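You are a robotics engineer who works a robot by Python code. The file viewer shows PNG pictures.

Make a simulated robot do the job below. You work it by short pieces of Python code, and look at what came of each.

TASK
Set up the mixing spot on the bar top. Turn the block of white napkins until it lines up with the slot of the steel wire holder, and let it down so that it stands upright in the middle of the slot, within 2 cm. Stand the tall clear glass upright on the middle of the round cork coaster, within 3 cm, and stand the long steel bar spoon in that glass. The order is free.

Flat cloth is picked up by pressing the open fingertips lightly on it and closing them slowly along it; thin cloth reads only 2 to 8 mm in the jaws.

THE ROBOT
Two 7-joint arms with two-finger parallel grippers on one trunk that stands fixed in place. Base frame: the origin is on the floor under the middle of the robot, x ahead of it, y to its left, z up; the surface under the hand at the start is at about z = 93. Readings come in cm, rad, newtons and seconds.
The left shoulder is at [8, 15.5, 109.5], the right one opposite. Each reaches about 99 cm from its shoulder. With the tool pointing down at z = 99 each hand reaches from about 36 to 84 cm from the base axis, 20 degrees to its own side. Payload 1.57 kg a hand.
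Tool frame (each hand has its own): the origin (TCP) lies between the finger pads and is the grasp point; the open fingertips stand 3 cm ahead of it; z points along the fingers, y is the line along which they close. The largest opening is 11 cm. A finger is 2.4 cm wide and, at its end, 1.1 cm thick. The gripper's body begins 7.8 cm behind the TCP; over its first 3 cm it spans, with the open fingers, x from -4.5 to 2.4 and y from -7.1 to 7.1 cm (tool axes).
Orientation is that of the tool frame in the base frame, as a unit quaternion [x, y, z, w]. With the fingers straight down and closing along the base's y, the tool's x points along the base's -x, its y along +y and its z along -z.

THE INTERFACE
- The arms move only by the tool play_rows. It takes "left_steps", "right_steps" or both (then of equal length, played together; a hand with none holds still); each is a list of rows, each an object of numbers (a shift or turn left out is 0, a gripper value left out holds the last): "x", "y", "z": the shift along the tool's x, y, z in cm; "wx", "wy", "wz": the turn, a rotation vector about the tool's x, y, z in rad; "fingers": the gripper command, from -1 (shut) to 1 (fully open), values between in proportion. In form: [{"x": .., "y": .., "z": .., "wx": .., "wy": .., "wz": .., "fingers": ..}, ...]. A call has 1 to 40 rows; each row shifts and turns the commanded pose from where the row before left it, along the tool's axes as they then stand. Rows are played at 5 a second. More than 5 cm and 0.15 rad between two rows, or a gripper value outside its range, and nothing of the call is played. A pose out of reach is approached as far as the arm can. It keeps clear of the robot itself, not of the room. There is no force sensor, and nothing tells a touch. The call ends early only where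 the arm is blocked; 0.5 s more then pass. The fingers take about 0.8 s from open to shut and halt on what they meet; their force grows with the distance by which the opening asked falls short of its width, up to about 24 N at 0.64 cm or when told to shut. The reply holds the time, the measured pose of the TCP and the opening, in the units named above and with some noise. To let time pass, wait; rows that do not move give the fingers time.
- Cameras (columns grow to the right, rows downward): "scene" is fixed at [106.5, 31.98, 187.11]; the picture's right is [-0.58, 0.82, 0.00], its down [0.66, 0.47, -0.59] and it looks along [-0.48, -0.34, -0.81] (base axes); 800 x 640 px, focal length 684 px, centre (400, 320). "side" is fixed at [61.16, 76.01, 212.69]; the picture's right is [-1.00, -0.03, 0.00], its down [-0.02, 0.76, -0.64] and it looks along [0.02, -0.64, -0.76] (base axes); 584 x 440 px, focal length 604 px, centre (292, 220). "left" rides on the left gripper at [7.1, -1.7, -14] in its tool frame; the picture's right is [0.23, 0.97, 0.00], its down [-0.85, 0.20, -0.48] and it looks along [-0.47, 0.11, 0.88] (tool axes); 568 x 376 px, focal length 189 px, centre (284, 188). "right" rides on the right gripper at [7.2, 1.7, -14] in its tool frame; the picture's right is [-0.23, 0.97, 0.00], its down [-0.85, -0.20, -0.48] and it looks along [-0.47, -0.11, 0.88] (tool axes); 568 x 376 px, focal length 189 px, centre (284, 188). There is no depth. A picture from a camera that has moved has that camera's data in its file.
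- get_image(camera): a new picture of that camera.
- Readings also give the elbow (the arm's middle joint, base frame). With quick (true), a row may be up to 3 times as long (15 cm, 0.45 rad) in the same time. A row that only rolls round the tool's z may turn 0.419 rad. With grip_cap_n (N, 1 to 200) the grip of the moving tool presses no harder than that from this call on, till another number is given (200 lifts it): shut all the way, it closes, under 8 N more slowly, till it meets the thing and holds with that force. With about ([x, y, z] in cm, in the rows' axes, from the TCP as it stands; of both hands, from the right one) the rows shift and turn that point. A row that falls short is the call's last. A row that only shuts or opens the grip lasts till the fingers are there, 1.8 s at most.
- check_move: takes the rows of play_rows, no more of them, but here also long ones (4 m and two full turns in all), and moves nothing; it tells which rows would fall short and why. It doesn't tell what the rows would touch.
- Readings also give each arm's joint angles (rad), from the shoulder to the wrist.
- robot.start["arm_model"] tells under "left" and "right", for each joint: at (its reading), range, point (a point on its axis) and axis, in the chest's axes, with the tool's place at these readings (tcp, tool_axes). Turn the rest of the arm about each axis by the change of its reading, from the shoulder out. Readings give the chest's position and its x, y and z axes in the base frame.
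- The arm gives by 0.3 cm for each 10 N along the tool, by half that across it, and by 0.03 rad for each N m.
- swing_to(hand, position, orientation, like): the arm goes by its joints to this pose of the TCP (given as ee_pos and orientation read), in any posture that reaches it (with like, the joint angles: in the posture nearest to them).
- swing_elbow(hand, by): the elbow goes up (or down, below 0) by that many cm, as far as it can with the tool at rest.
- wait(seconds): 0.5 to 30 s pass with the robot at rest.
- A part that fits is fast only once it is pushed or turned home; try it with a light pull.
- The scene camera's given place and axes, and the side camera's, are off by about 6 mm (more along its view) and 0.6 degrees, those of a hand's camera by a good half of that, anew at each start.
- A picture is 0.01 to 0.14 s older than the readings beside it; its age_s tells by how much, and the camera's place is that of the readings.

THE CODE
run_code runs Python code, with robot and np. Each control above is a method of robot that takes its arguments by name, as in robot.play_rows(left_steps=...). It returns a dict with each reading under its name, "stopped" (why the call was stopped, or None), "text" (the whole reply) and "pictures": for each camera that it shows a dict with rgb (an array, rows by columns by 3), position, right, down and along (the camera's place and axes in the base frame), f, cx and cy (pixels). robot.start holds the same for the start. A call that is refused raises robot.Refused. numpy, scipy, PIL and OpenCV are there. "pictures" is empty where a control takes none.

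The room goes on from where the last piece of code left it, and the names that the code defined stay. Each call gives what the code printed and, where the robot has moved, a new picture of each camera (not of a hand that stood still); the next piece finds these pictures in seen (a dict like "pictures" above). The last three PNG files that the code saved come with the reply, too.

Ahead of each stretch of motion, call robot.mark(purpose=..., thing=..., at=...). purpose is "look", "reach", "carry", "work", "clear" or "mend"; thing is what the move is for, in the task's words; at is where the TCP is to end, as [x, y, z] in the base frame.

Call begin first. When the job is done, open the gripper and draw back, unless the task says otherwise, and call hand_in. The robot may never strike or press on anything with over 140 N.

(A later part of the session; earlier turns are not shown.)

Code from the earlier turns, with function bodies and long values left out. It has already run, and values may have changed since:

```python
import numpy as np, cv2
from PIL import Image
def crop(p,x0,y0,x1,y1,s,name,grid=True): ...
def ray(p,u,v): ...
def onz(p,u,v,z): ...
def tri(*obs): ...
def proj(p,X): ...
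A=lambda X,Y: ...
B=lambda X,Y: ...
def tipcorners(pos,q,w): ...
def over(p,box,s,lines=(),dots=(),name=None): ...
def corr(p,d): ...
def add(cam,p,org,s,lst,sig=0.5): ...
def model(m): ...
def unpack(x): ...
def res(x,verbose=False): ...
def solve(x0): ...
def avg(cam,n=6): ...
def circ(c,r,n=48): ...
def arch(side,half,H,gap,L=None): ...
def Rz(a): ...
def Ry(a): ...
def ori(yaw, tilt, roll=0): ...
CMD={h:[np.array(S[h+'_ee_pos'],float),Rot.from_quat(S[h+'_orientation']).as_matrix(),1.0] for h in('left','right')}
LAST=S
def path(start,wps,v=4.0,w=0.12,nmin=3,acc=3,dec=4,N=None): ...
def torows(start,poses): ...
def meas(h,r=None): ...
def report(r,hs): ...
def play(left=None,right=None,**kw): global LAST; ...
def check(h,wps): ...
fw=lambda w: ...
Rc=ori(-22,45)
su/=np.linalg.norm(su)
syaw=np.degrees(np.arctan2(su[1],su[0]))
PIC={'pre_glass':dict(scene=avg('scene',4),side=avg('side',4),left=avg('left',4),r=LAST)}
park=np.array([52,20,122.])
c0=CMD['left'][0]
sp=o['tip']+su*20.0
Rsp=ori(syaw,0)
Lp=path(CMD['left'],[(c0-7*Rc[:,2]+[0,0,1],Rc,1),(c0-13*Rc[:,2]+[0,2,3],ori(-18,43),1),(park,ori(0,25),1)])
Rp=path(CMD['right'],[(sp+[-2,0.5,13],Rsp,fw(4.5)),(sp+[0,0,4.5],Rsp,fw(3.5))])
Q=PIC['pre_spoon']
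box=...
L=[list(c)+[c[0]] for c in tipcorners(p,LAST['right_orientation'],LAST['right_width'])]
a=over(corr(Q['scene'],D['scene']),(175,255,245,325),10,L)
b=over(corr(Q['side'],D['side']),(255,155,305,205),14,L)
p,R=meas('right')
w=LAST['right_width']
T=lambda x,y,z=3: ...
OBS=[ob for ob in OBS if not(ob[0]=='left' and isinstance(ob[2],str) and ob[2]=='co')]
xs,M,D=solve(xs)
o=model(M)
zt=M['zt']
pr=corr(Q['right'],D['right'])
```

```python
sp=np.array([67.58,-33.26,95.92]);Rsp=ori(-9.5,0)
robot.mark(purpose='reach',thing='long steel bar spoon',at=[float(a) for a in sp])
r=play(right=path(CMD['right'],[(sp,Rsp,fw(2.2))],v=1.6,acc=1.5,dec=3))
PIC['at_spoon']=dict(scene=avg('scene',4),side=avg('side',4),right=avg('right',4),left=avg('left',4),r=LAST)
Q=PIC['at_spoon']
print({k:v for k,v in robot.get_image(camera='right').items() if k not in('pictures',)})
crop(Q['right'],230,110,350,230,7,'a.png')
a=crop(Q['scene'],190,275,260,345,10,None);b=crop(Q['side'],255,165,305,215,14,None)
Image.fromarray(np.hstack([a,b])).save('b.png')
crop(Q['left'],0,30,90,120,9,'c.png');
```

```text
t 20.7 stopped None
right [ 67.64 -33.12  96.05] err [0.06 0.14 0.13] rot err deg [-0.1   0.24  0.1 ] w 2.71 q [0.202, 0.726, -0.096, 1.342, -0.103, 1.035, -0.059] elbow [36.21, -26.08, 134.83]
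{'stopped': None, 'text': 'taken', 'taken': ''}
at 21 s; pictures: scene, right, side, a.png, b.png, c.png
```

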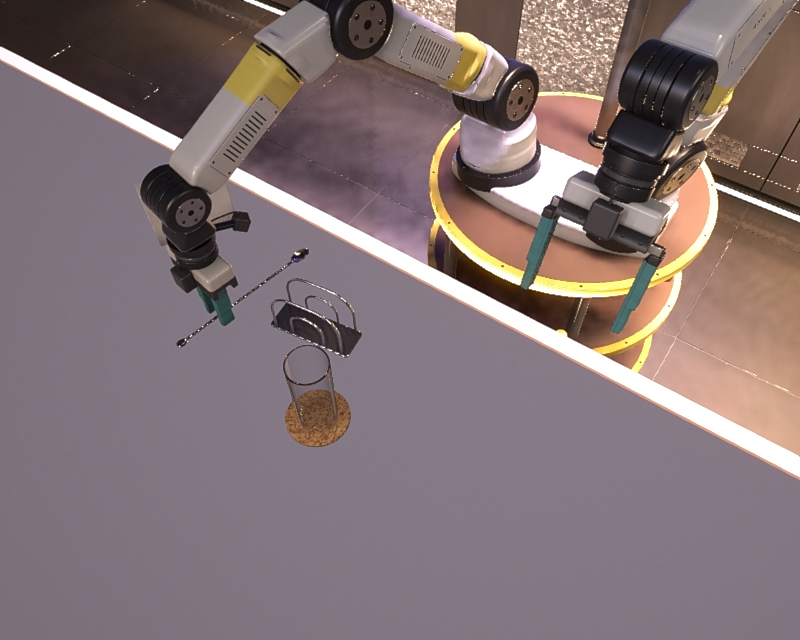

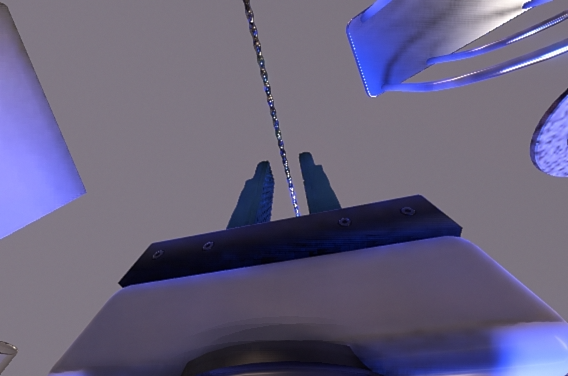

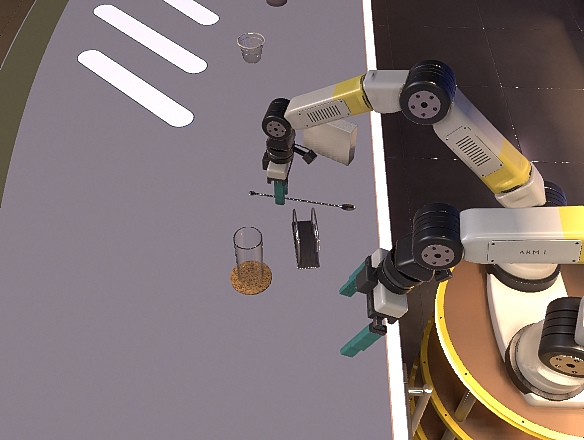

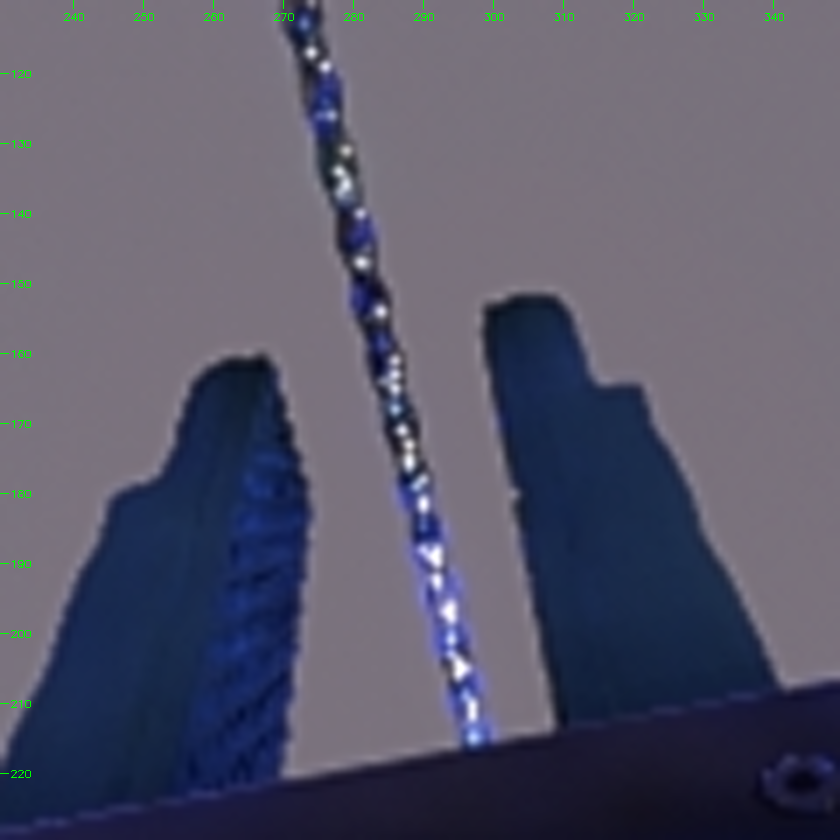

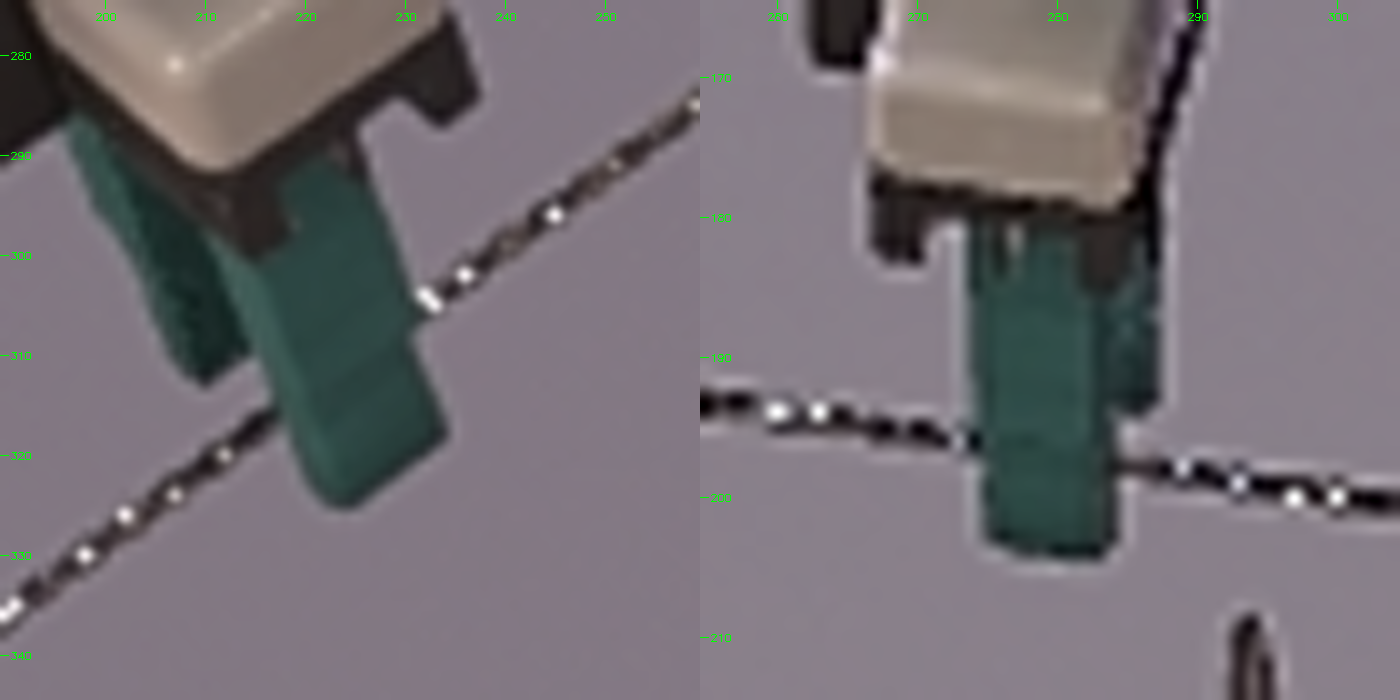

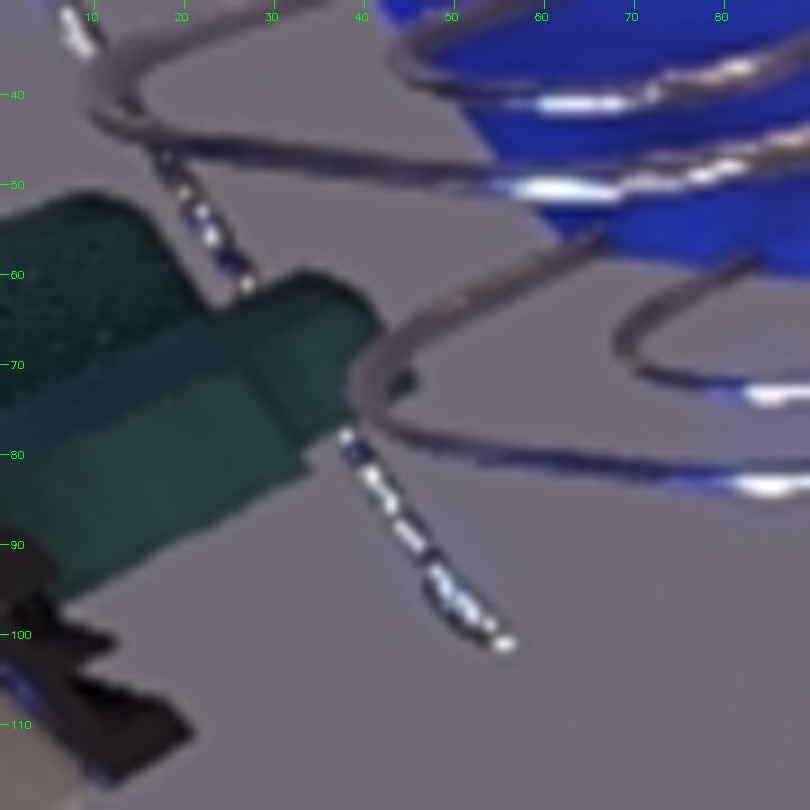

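```python
p,R=meas('right')
cr=corr(Q['right'],D['right']);cl=corr(Q['left'],D['left']);cs=corr(Q['scene'],D['scene']);cd=corr(Q['side'],D['side'])
def yz_line(c,u,v,z): # tool y of the ray at tool z
    o_,d=ray(c,u,v);o_=R.T@(o_-p);d=R.T@d;X=o_+d*(z-o_[2])/d[2];return X
for z in(3.0,2.7):
    print('z',z)
    for n,c,u,v in[('r shaft',cr,230+395/7,110+370/7),('r shaft',cr,230+415/7,110+470/7),('r -y inner',cr,230+272/7,110+362/7),('r -y inner2',cr,230+311/7,110+510/7),('r +y inner',cr,230+484/7,110+306/7),
      ('l shaft',cl,205/9,30+215/9),('l shaft',cl,378/9,30+482/9),('l -y inner',cl,150/9,30+222/9),('l -y inner',cl,205/9,30+305/9),('l +y outer',cl,372/9,30+308/9),
      ('sd shaft',cd,255+435/14,165+467/14),('sd shaft',cd,255+250/14,165+438/14),('sd -y inner',cd,255+435/14,165+414/14),('sd +y outer',cd,255+350/14,165+556/14),
      ('sc shaft',cs,190+26.5,275+42.2),('sc shaft',cs,190+43.5,275+30),('sc -y inner',cs,190+23,275+37),('sc +y outer',cs,190+40,275+47.3)]:
        print(n,yz_line(c,u,v,z))
```

```text
z 3.0
r shaft [0.8  0.14 3.  ]
r shaft [-0.71  0.09  3.  ]
r -y inner [ 1.28 -1.44  3.  ]
r -y inner2 [-0.99 -1.48  3.  ]
r +y inner [1.41 1.47 3.  ]
l shaft [ 1.79 -0.06  3.  ]
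l shaft [-4.4  -0.09  3.  ]
l -y inner [ 1.06 -1.42  3.  ]
l -y inner [-0.74 -1.45  3.  ]
l +y outer [0.89 2.45 3.  ]
sd shaft [ 1.3  -0.09  3.  ]
sd shaft [-2.32 -0.13  3.  ]
sd -y inner [ 1.02 -1.43  3.  ]
sd +y outer [0.19 2.44 3.  ]
sc shaft [-0.79 -0.13  3.  ]
sc shaft [ 2.82 -0.09  3.  ]
sc -y inner [-0.54 -1.45  3.  ]
sc +y outer [0.14 2.39 3.  ]
z 2.7
r shaft [0.92 0.16 2.7 ]
r shaft [-0.57  0.11  2.7 ]
r -y inner [ 1.39 -1.39  2.7 ]
r -y inner2 [-0.85 -1.43  2.7 ]
r +y inner [1.51 1.47 2.7 ]
l shaft [2.05 0.3  2.7 ]
l shaft [-4.09  0.27  2.7 ]
l -y inner [ 1.32 -1.05  2.7 ]
l -y inner [-0.45 -1.08  2.7 ]
l +y outer [1.16 2.79 2.7 ]
sd shaft [1.36 0.17 2.7 ]
sd shaft [-2.25  0.14  2.7 ]
sd -y inner [ 1.08 -1.17  2.7 ]
sd +y outer [0.25 2.7  2.7 ]
sc shaft [-0.88  0.09  2.7 ]
sc shaft [2.72 0.14 2.7 ]
sc -y inner [-0.62 -1.22  2.7 ]
sc +y outer [0.05 2.61 2.7 ]
at 21 s; pictures: none, as the robot has not moved
```

```python
sp2=CMD['right'][0]+[0,0.08,-0.2]
r=play(right=[[sp2,Rsp,fw(1.4)],[sp2,Rsp,-1],[sp2,Rsp,-1]],grip_cap_n=24)
PIC['grip_spoon']=dict(scene=avg('scene',4),side=avg('side',4),right=avg('right',4),left=avg('left',4),r=LAST)
Q=PIC['grip_spoon']
crop(Q['right'],230,110,350,230,7,'a.png')
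a=crop(Q['scene'],190,275,260,345,10,None);b=crop(Q['side'],255,165,305,215,14,None)
Image.fromarray(np.hstack([a,b])).save('b.png')
crop(Q['left'],0,30,90,120,9,'c.png');
```

```text
t 21.4 stopped None
right [ 67.52 -33.35  96.07] err [-0.06 -0.17  0.35] rot err deg [-0.1   0.12 -0.14] w 0.32 q [0.201, 0.728, -0.098, 1.337, -0.105, 1.037, -0.056] elbow [36.19, -25.79, 135.0]
at 21 s; pictures: scene, right, side, a.png, b.png, c.png
```

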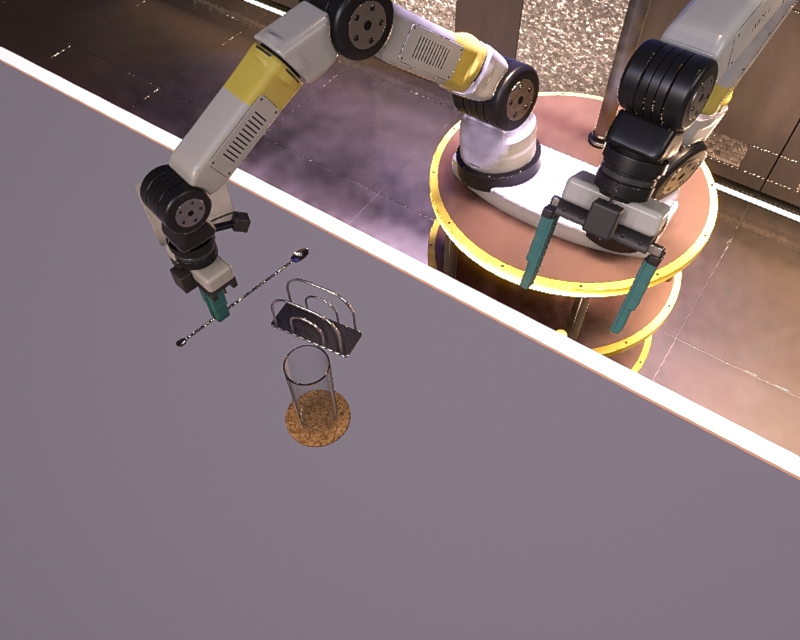

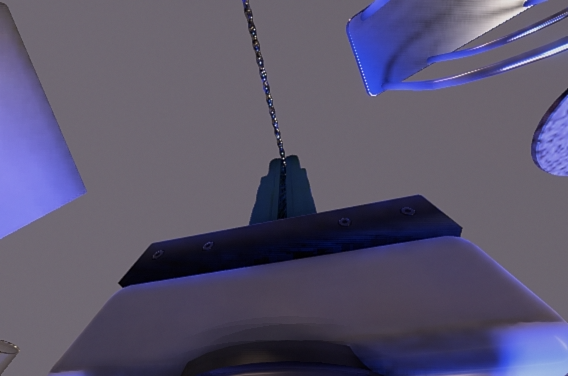

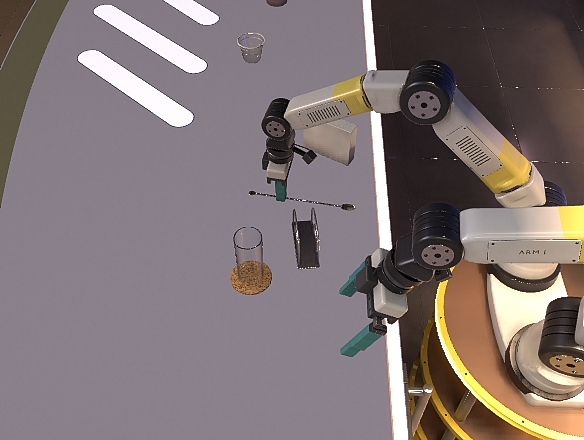

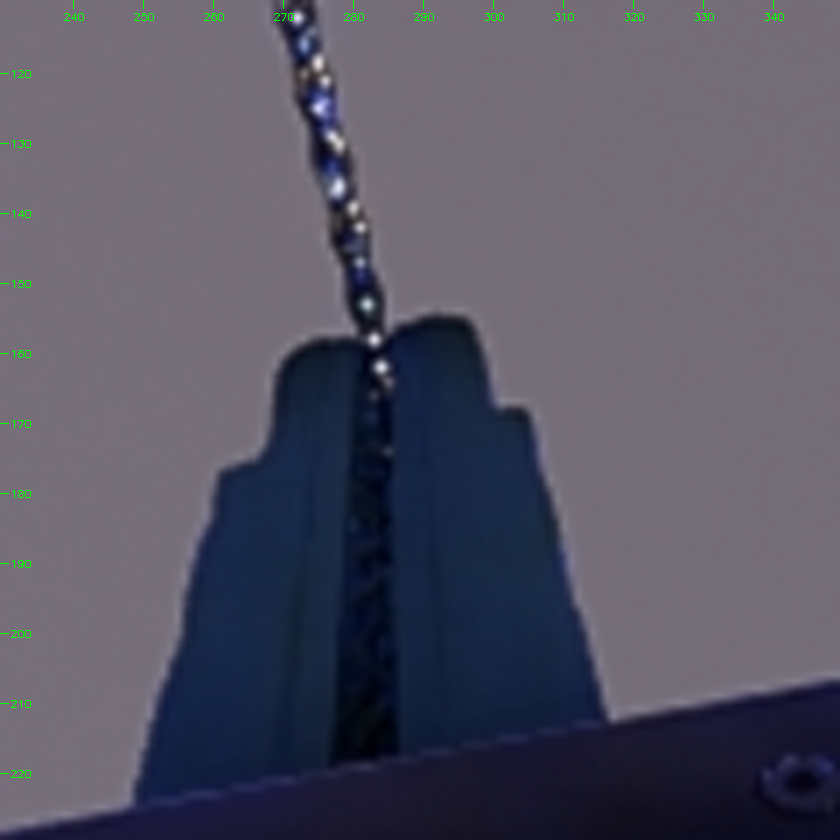

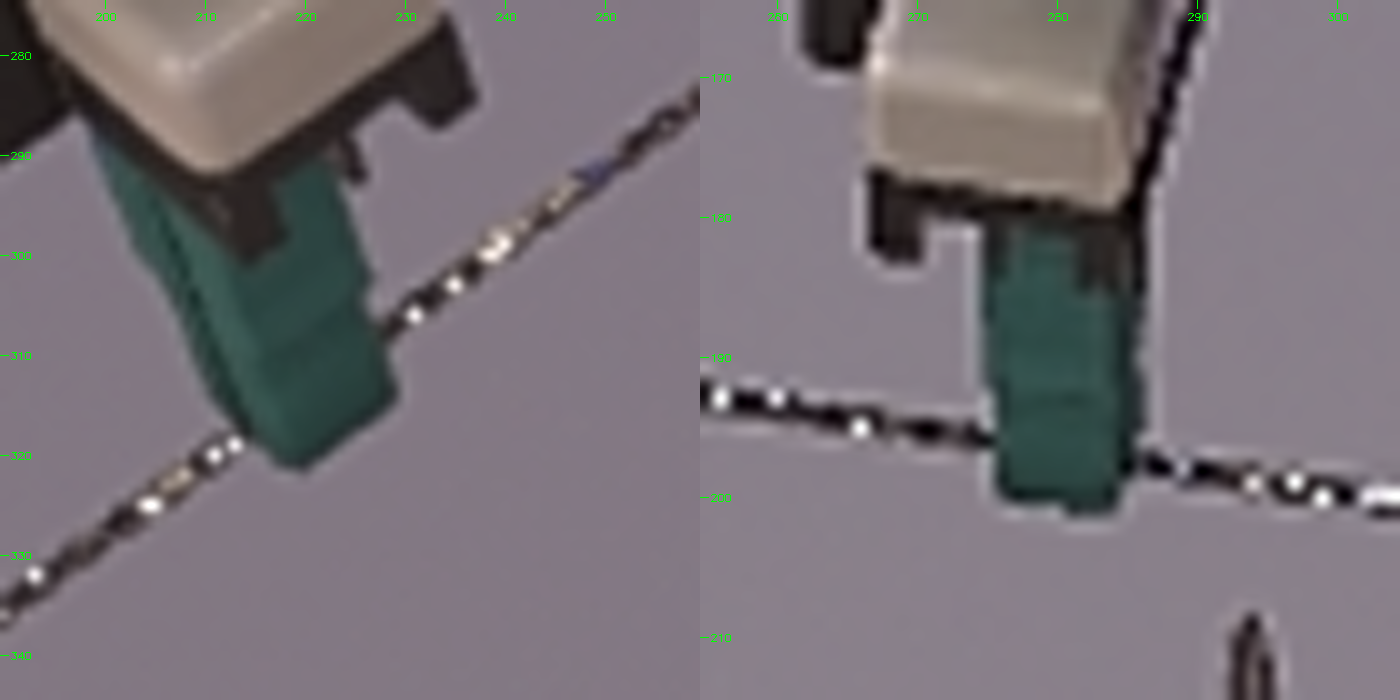

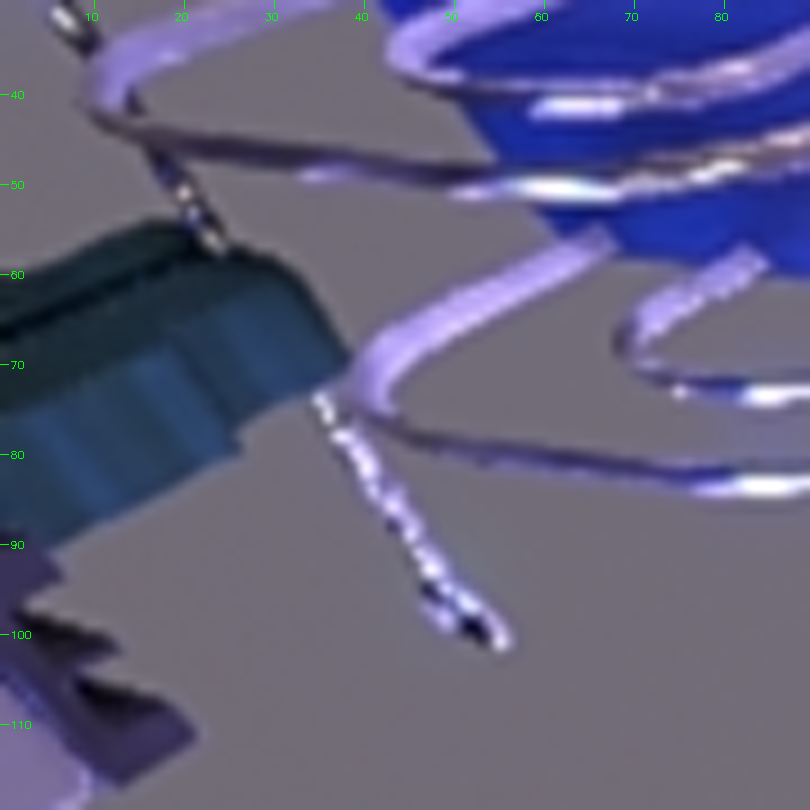

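```python
robot.mark(purpose='carry',thing='long steel bar spoon',at=[75.,-7.,115.])
r=play(right=path(CMD['right'],[(sp2+[0.3,0,6],Rsp,-1)],v=2.5,acc=3,dec=2))
PIC['lift_spoon']=dict(scene=avg('scene',4),side=avg('side',4),right=avg('right',4),left=avg('left',4),r=LAST)
Q=PIC['lift_spoon']
crop(Q['scene'],150,210,320,350,6,'a.png');crop(Q['side'],235,160,375,220,8,'b.png');
c=corr(PIC['on_co']['left'],D['left'])
# heights of the glass's outer and inner bottom from the near edge of each circle
gc=np.array(PIC['on_co']['r']['left_ee_pos'])[:2]
for nm,u,v,rad in(('outer',300.5,54,2.8),('inner a',299,67.5,2.75),('inner b',299,72,2.6)):
    o_,d=ray(c,u,v);ts=np.linspace(5,30,2500);X=o_+ts[:,None]*d;i=np.argmax(np.linalg.norm(X[:,:2]-gc,axis=1)<rad);print(nm,X[i])
print('far',[ (z,np.linalg.norm(onz(c,303,115,z)[:2]-gc).round(2),np.linalg.norm(onz(c,299,68,z)[:2]-gc).round(2)) for z in(93.5,94,94.5,95,95.5)])
```

```text
t 23.3 stopped None
right [ 67.66 -33.15 101.78] err [-0.22  0.03  0.06] rot err deg [ 0.01  0.11 -0.02] w 0.32 q [0.185, 0.672, -0.096, 1.269, -0.103, 1.162, -0.056] elbow [34.84, -25.3, 136.54]
outer [70.82 -6.62 93.82]
inner a [70.87 -6.56 95.13]
inner b [71.02 -6.55 95.41]
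far [(93.5, np.float64(4.74), np.float64(1.34)), (94, np.float64(4.11), np.float64(1.74)), (94.5, np.float64(3.47), np.float64(2.16)), (95, np.float64(2.85), np.float64(2.59)), (95.5, np.float64(2.22), np.float64(3.02))]
at 23 s; pictures: scene, right, side, a.png, b.png
```

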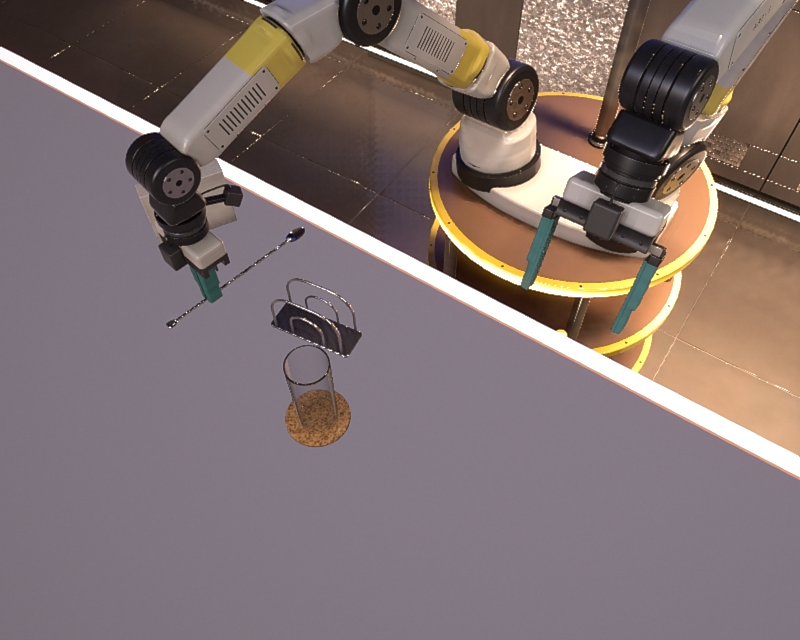

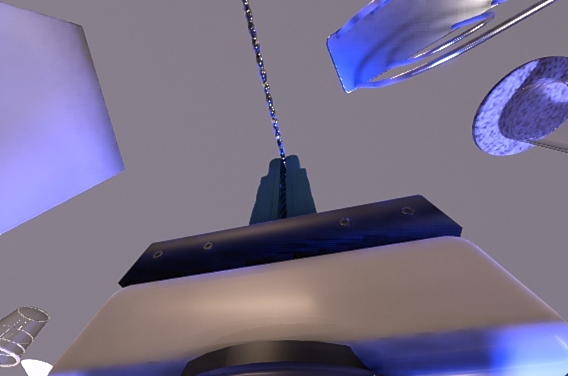

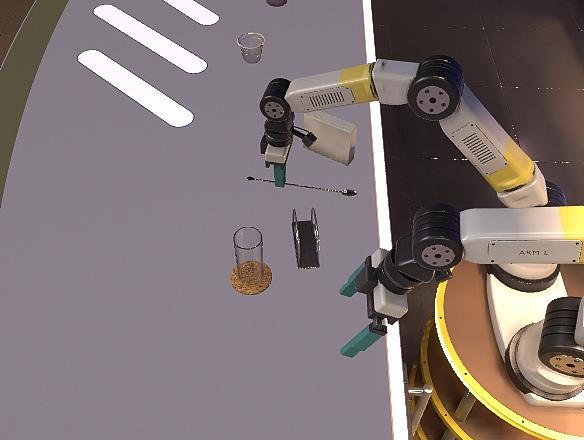

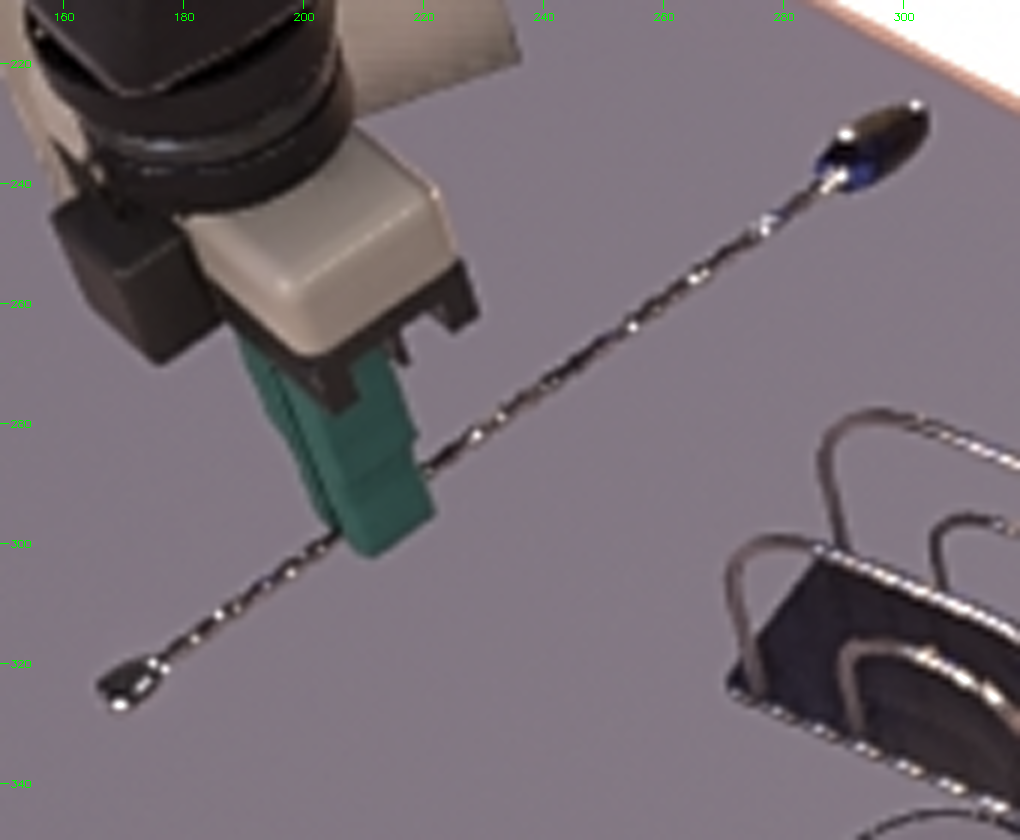

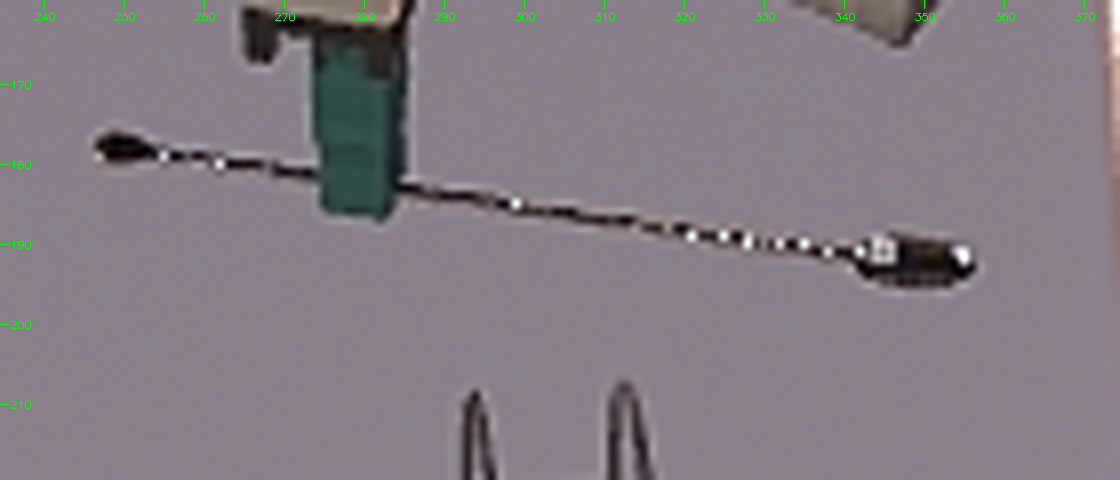

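```python
p,R=meas('right')
cs=corr(Q['scene'],D['scene']);cd=corr(Q['side'],D['side'])
tip,e=tri((cs,150+927/6,210+105/6),(cd,235+977/8,160+266/8));print(tip,e,R.T@(tip-p))
kn,e=tri((cs,150+128/6,210+685/6),(cd,235+121/8,160+148/8));print(kn,e,R.T@(kn-p))
gx,gy=73.62,-6.93
G=[circ([gx,gy,108.3],3.15),circ([gx,gy,93.55],2.85)]
a=over(cs,(270,335,360,455),7,G);b=over(cd,(220,218,280,302),10,G)
Image.fromarray(np.hstack([a,b])).save('a.png')
tipT=np.array([20.1,0,2.5])
psi=10
hd=np.array([np.cos(np.radians(psi)),np.sin(np.radians(psi)),0])
def tip_pose(t,lean,yaw=psi,f=-1):
    R=ori(yaw,90-lean);return (np.array(t,float)-R@tipT,R,f)
gc=np.array([gx,gy,0])
above=tip_pose(gc+[0,0,110.5],8)
mid=tip_pose(gc-0.5*hd+[0,0,103],11)
low=tip_pose(gc-1.7*hd+[0,0,95.3],16)
wps=[(np.array([68.5,-31,113.]),ori(-7,14),-1),(np.array([71,-20,128.]),ori(2,52),-1),above]
pp=path(CMD['right'],wps,v=3.5,w=0.11)
for q,Rq,f in pp: print(q,'tip',q+Rq@tipT)
check('right',pp+[mid,low]);print(low[0],low[0]+low[1]@[7.2,1.7,-14])
```

```text
[ 48.03 -29.7   99.4 ] [0.0, 0.0] [19.93  0.16  2.42]
[ 75.77 -34.36  98.86] [0.02, 0.02] [-8.2   0.14  2.91]
[ 67.9  -33.13 102.3 ] tip [ 48.1  -29.86  99.57]
[ 67.96 -32.95 104.03] tip [ 48.24 -29.82 100.61]
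[ 68.09 -32.52 106.89] tip [ 48.57 -29.62 102.31]
[ 68.29 -31.78 110.28] tip [ 49.13 -29.19 104.25]
[ 68.55 -30.82 113.53] tip [ 49.93 -28.61 105.88]
[ 68.84 -29.64 116.49] tip [ 51.09 -27.9  106.89]
[ 69.19 -28.11 119.45] tip [ 52.53 -26.84 108.  ]
[ 69.6  -26.32 122.24] tip [ 54.22 -25.5  109.08]
[ 70.03 -24.34 124.69] tip [ 56.13 -23.94 109.97]
[ 70.5  -22.24 126.66] tip [ 58.23 -22.23 110.54]
[ 70.98 -20.1  127.96] tip [ 60.49 -20.45 110.63]
[ 71.48 -17.85 128.82] tip [ 62.89 -18.27 110.48]
[ 72.04 -15.37 129.58] tip [ 65.43 -15.8  110.44]
[ 72.64 -12.7  130.19] tip [ 68.09 -13.06 110.46]
[ 73.19 -10.22 130.57] tip [ 70.48 -10.48 110.49]
[ 73.6   -8.38 130.71] tip [ 72.22  -8.54 110.51]
[ 73.85  -7.25 130.75] tip [ 73.27  -7.34 110.5 ]
[ 73.94  -6.87 130.75] tip [ 73.62  -6.93 110.5 ]
every row is in reach
[ 75.04  -6.68 115.31] [ 59.53  -7.69 112.25]
at 23 s; pictures: scene, side, a.png
```

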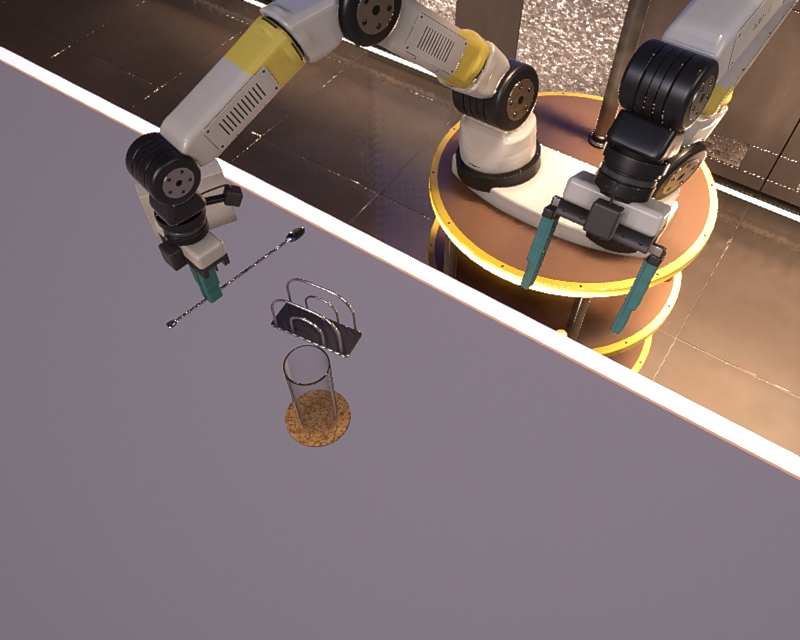

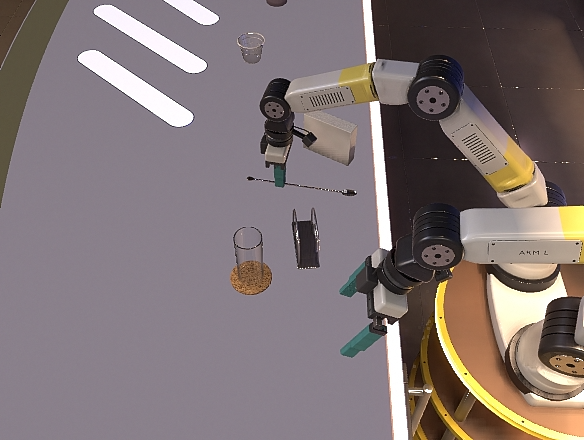

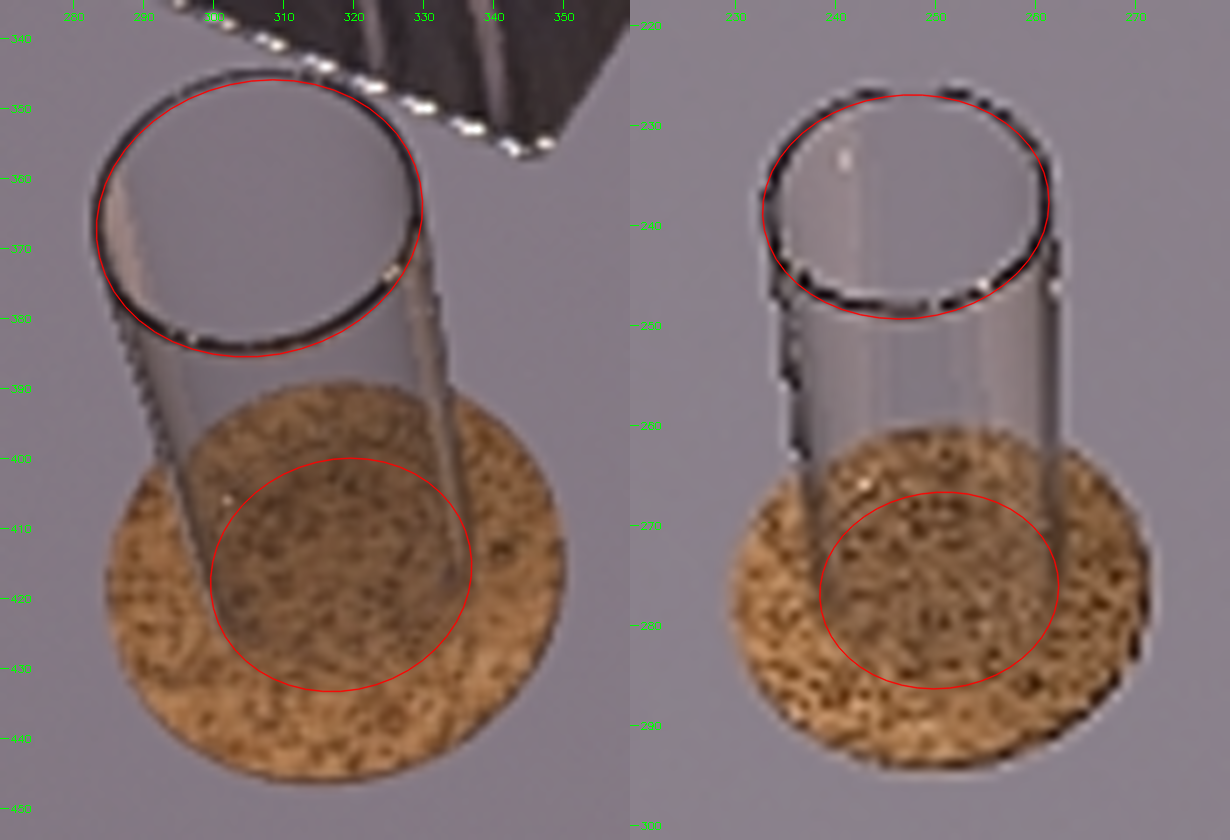

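```python
tipT=np.array([19.95,0.12,2.45])
gc=np.array([73.6,-6.98,0])
above=tip_pose(gc+[0,0,111.0],8)
wps=[(np.array([68.5,-31,113.]),ori(-7,14),-1),(np.array([71,-20,129.]),ori(2,52),-1),above]
r=play(right=path(CMD['right'],wps,v=3.5,w=0.11))
PIC['over_glass']=dict(scene=avg('scene',4),side=avg('side',4),right=avg('right',4),left=avg('left',4),r=LAST)
Q=PIC['over_glass'];p,R=meas('right')
cr=corr(Q['right'],D['right']);cl=corr(Q['left'],D['left']);cs=corr(Q['scene'],D['scene']);cd=corr(Q['side'],D['side'])
G=[circ(gc+[0,0,108.5],3.15)];dots=[p+R@tipT,p+R@[-8.2,.14,2.9],p+R@[16,.1,2.7]]
a=over(cs,(250,190,350,400),4,G,dots);b=over(cd,(215,135,285,255),7,G,dots)
Image.fromarray(np.hstack([a,b])).save('a.png')
over(cl,(60,130,200,260),6,G,dots,name='b.png');
```

```text
t 28.6 stopped None
right [ 73.68  -6.86 131.26] err [-0.29  0.18  0.16] rot err deg [-0.1  -0.2  -0.07] w 0.32 q [-0.949, 0.241, -0.873, 1.92, -0.239, -0.368, 0.236] elbow [17.45, -13.4, 147.91]
at 29 s; pictures: scene, right, side, a.png, b.png
```

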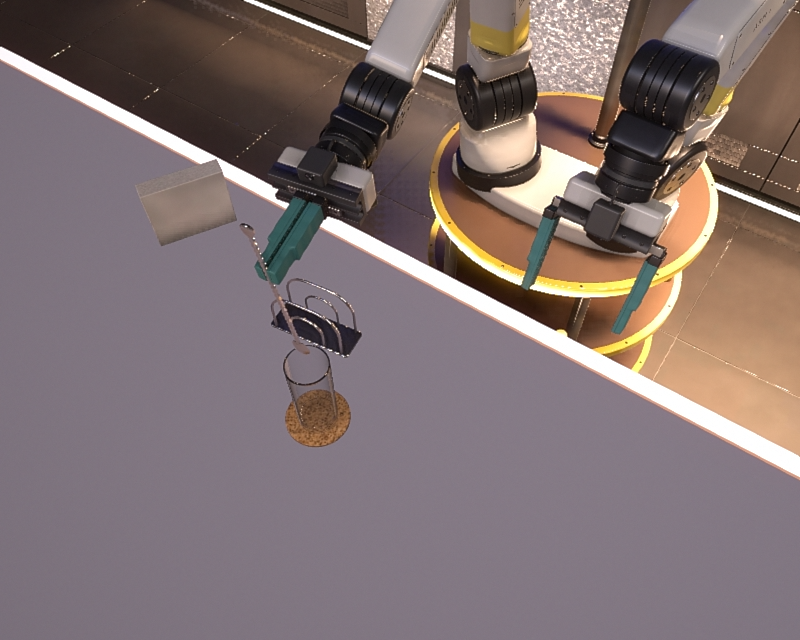

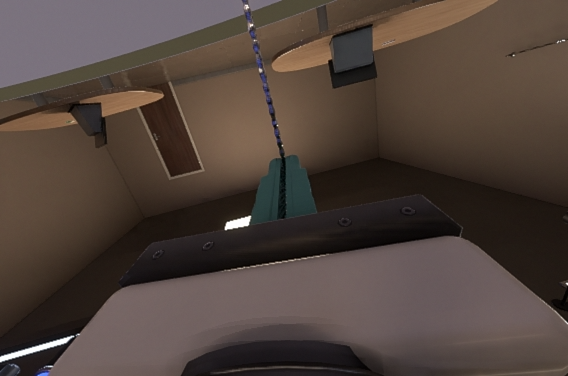

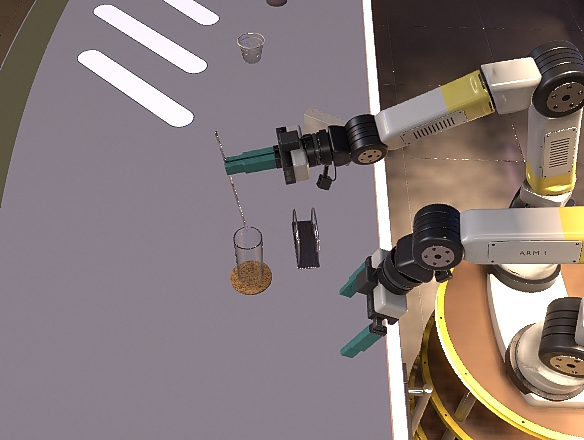

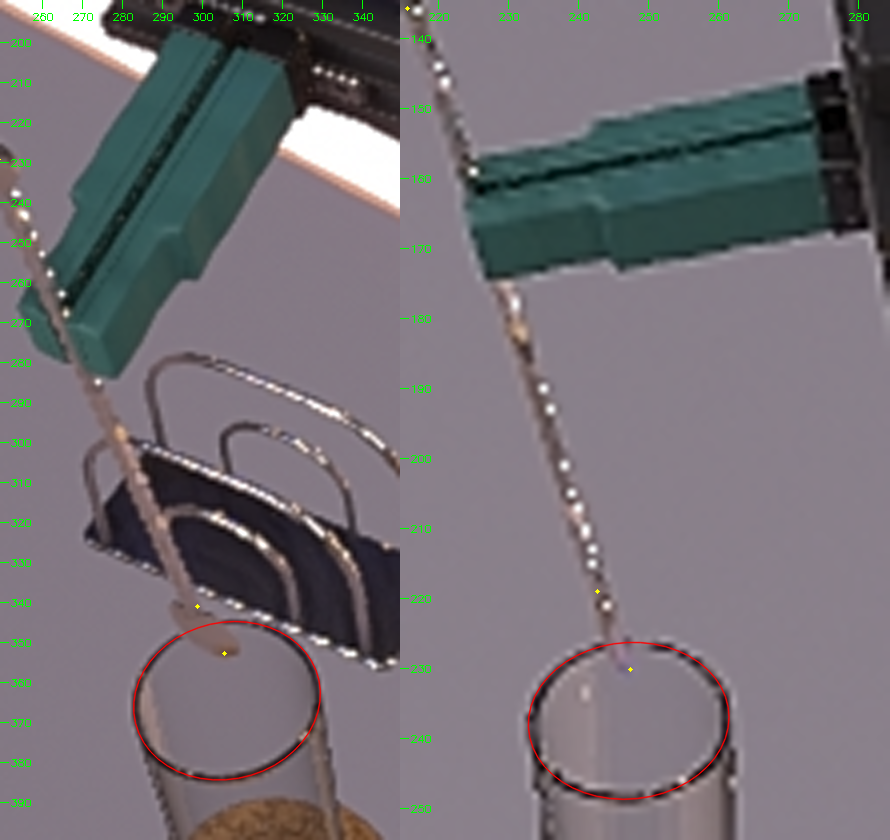

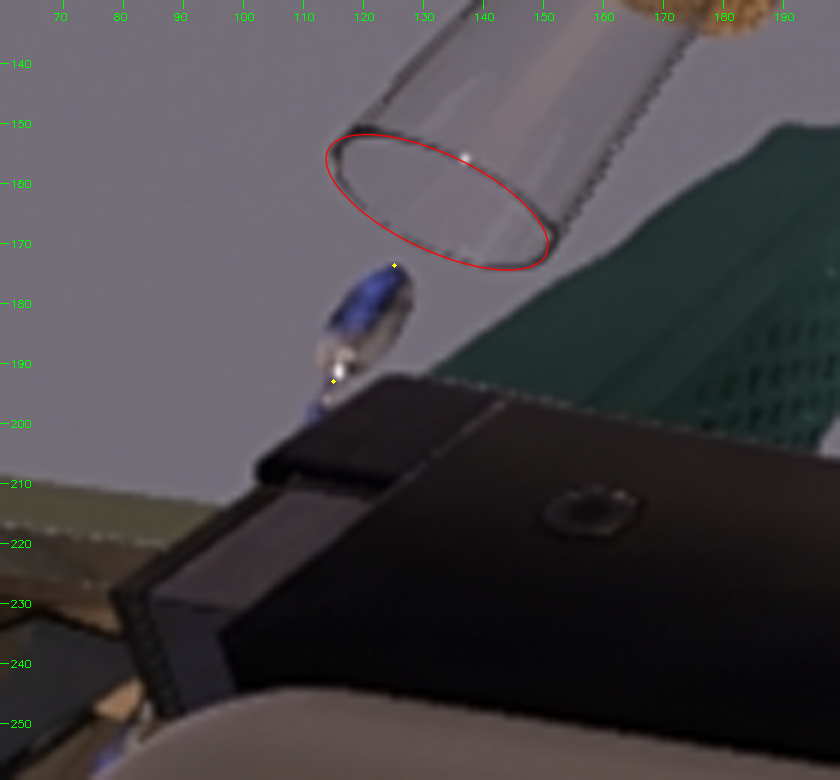

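```python
off=np.array([0.2,-0.15,-0.12])
mid=tip_pose(gc-0.4*hd+[0,0,103.5]+off,10.5)
low=tip_pose(gc-1.55*hd+[0,0,95.1]+off,15)
r=play(right=path(CMD['right'],[mid,low],v=2.2,acc=2,dec=5))
PIC['in_glass']=dict(scene=avg('scene',4),side=avg('side',4),right=avg('right',4),left=avg('left',4),r=LAST)
Q=PIC['in_glass'];p,R=meas('right');print('tip',p+R@tipT)
cr=corr(Q['right'],D['right']);cl=corr(Q['left'],D['left']);cs=corr(Q['scene'],D['scene']);cd=corr(Q['side'],D['side'])
G=[circ(gc+[0,0,108.5],3.15),circ(gc+[0,0,94.9],2.6)];dots=[p+R@tipT,p+R@[-8.2,.14,2.9],p+R@[16,.1,2.7]]
a=over(cs,(255,300,360,450),6,G,dots);b=over(cd,(210,180,285,300),7,G,dots)
Image.fromarray(np.hstack([a[:840],b])).save('a.png')
over(cl,(90,85,210,200),8,G,dots,name='b.png');
```

```text
t 31.0 stopped None
right [ 74.94  -6.94 115.02] err [-0.11  0.09  0.14] rot err deg [ 0.16  0.1  -0.04] w 0.32 q [-0.77, 0.499, -0.784, 2.046, -0.29, -0.62, 0.391] elbow [24.98, -8.12, 143.96]
tip [72.13 -7.25 95.12]
at 31 s; pictures: scene, right, side, a.png, b.png
```

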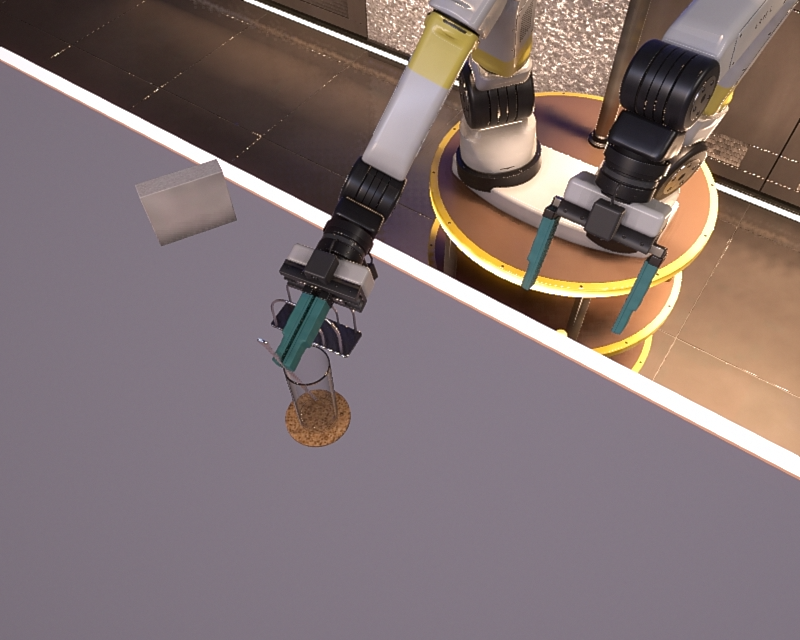

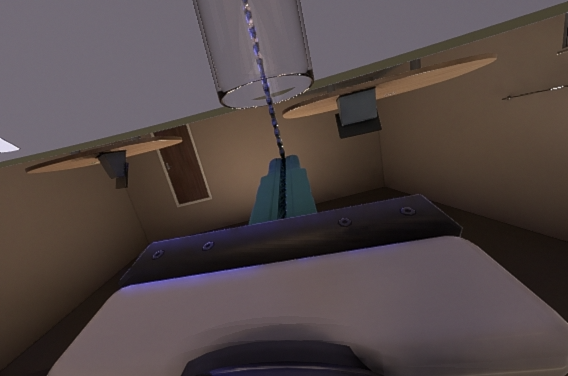

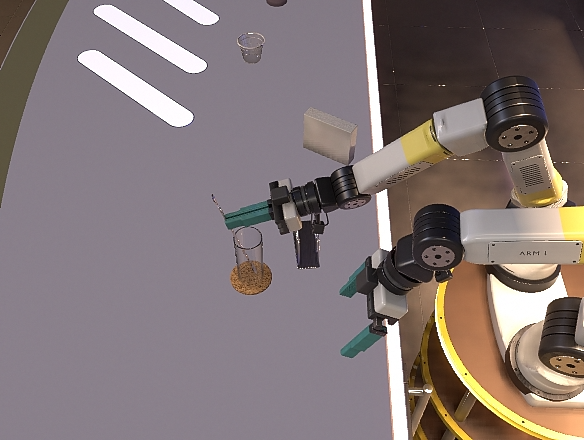

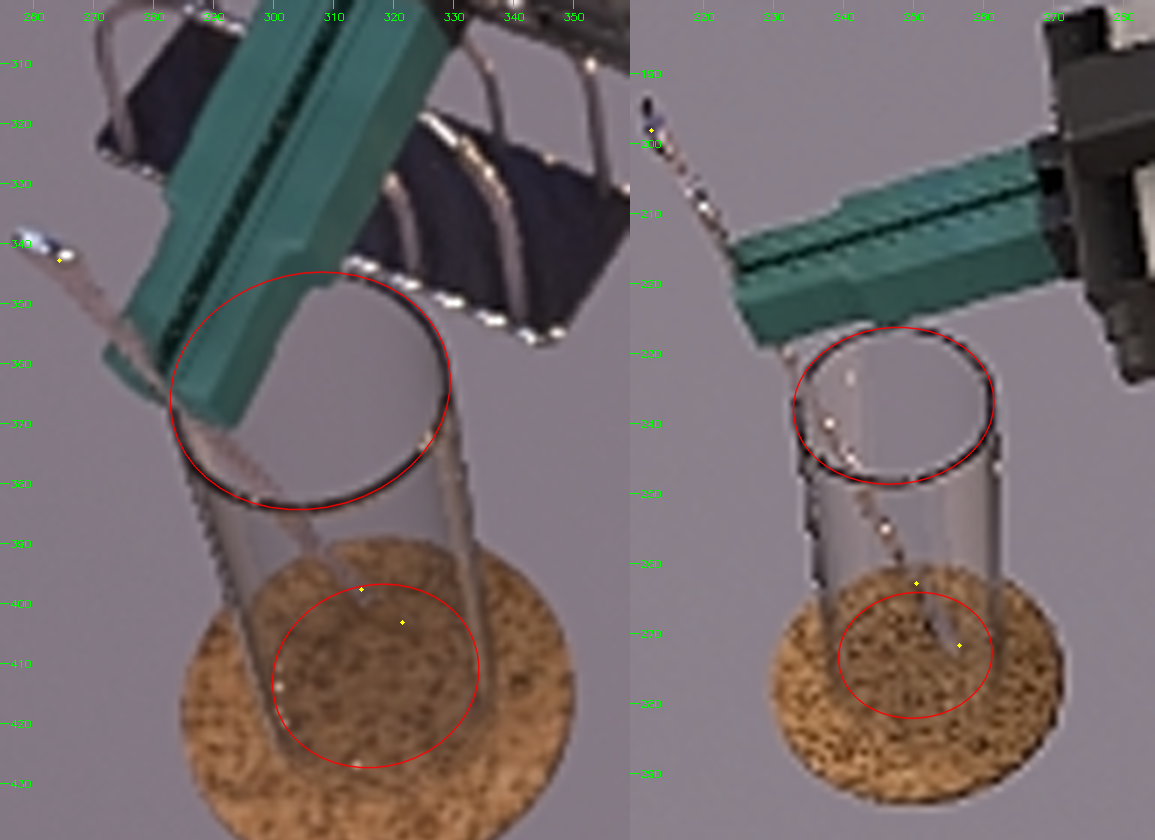

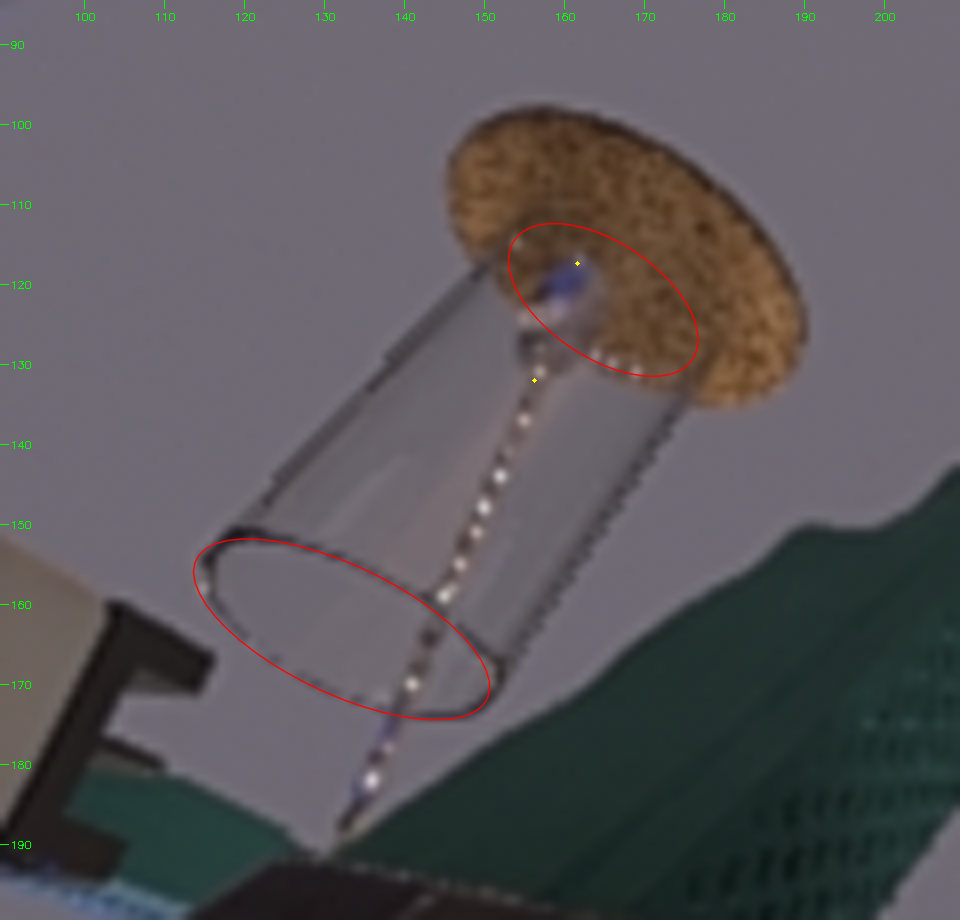

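```python
c0,Rl,_=CMD['right']
robot.mark(purpose='clear',thing='long steel bar spoon',at=[float(a) for a in c0-7*Rl[:,2]])
r=play(right=[[c0,Rl,fw(3.5)]])
nyaw=np.degrees(M['na']);Rn=ori(nyaw,0)
ng=np.array([M['nx'],M['ny'],105.3])
robot.mark(purpose='reach',thing='block of white napkins',at=[float(a) for a in ng])
wps=[(c0-5.5*Rl[:,2]+[0,-.3,.5],ori(psi,72),fw(5)),(np.array([61,-26,120.]),ori(-10,38),fw(7.5)),(ng+[.3,3,10.5],ori(nyaw+2,5),fw(7.5)),(ng+[0,0,5.5],Rn,fw(7.5))]
pp=path(CMD['right'],wps,v=4,w=0.125)
check('right',pp)
r=play(right=pp)
PIC['pre_nap']=dict(scene=avg('scene',4),side=avg('side',4),right=avg('right',4),left=avg('left',4),r=LAST)
Q=PIC['pre_nap'];p,R=meas('right')
cr=corr(Q['right'],D['right']);cl=corr(Q['left'],D['left']);cs=corr(Q['scene'],D['scene']);cd=corr(Q['side'],D['side'])
box=[[o[k] for k in('ntFF','ntFB','ntNB','ntNF','ntFF')],[o[k] for k in('h++','h+-','h--','h-+','h++')]]
over(cr,(170,0,420,240),4,box,name='a.png')
over(cl,(80,85,210,240),6,G,name='b.png');
```

```text
t 32.0 stopped None
right [ 74.83  -7.08 115.12] err [-0.22 -0.05  0.24] rot err deg [0.09 0.03 0.06] w 3.48 q [-0.77, 0.497, -0.784, 2.046, -0.293, -0.62, 0.391] elbow [25.03, -8.14, 144.33]
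every row is in reach
t 36.5 stopped None
right [ 54.92 -51.01 110.94] err [-0.08  0.15  0.14] rot err deg [-0.36 -0.02  0.11] w 7.53 q [-0.009, 0.648, -1.045, 1.285, 0.459, 1.368, -0.45] elbow [33.07, -23.39, 138.81]
at 37 s; pictures: scene, right, side, a.png, b.png
```

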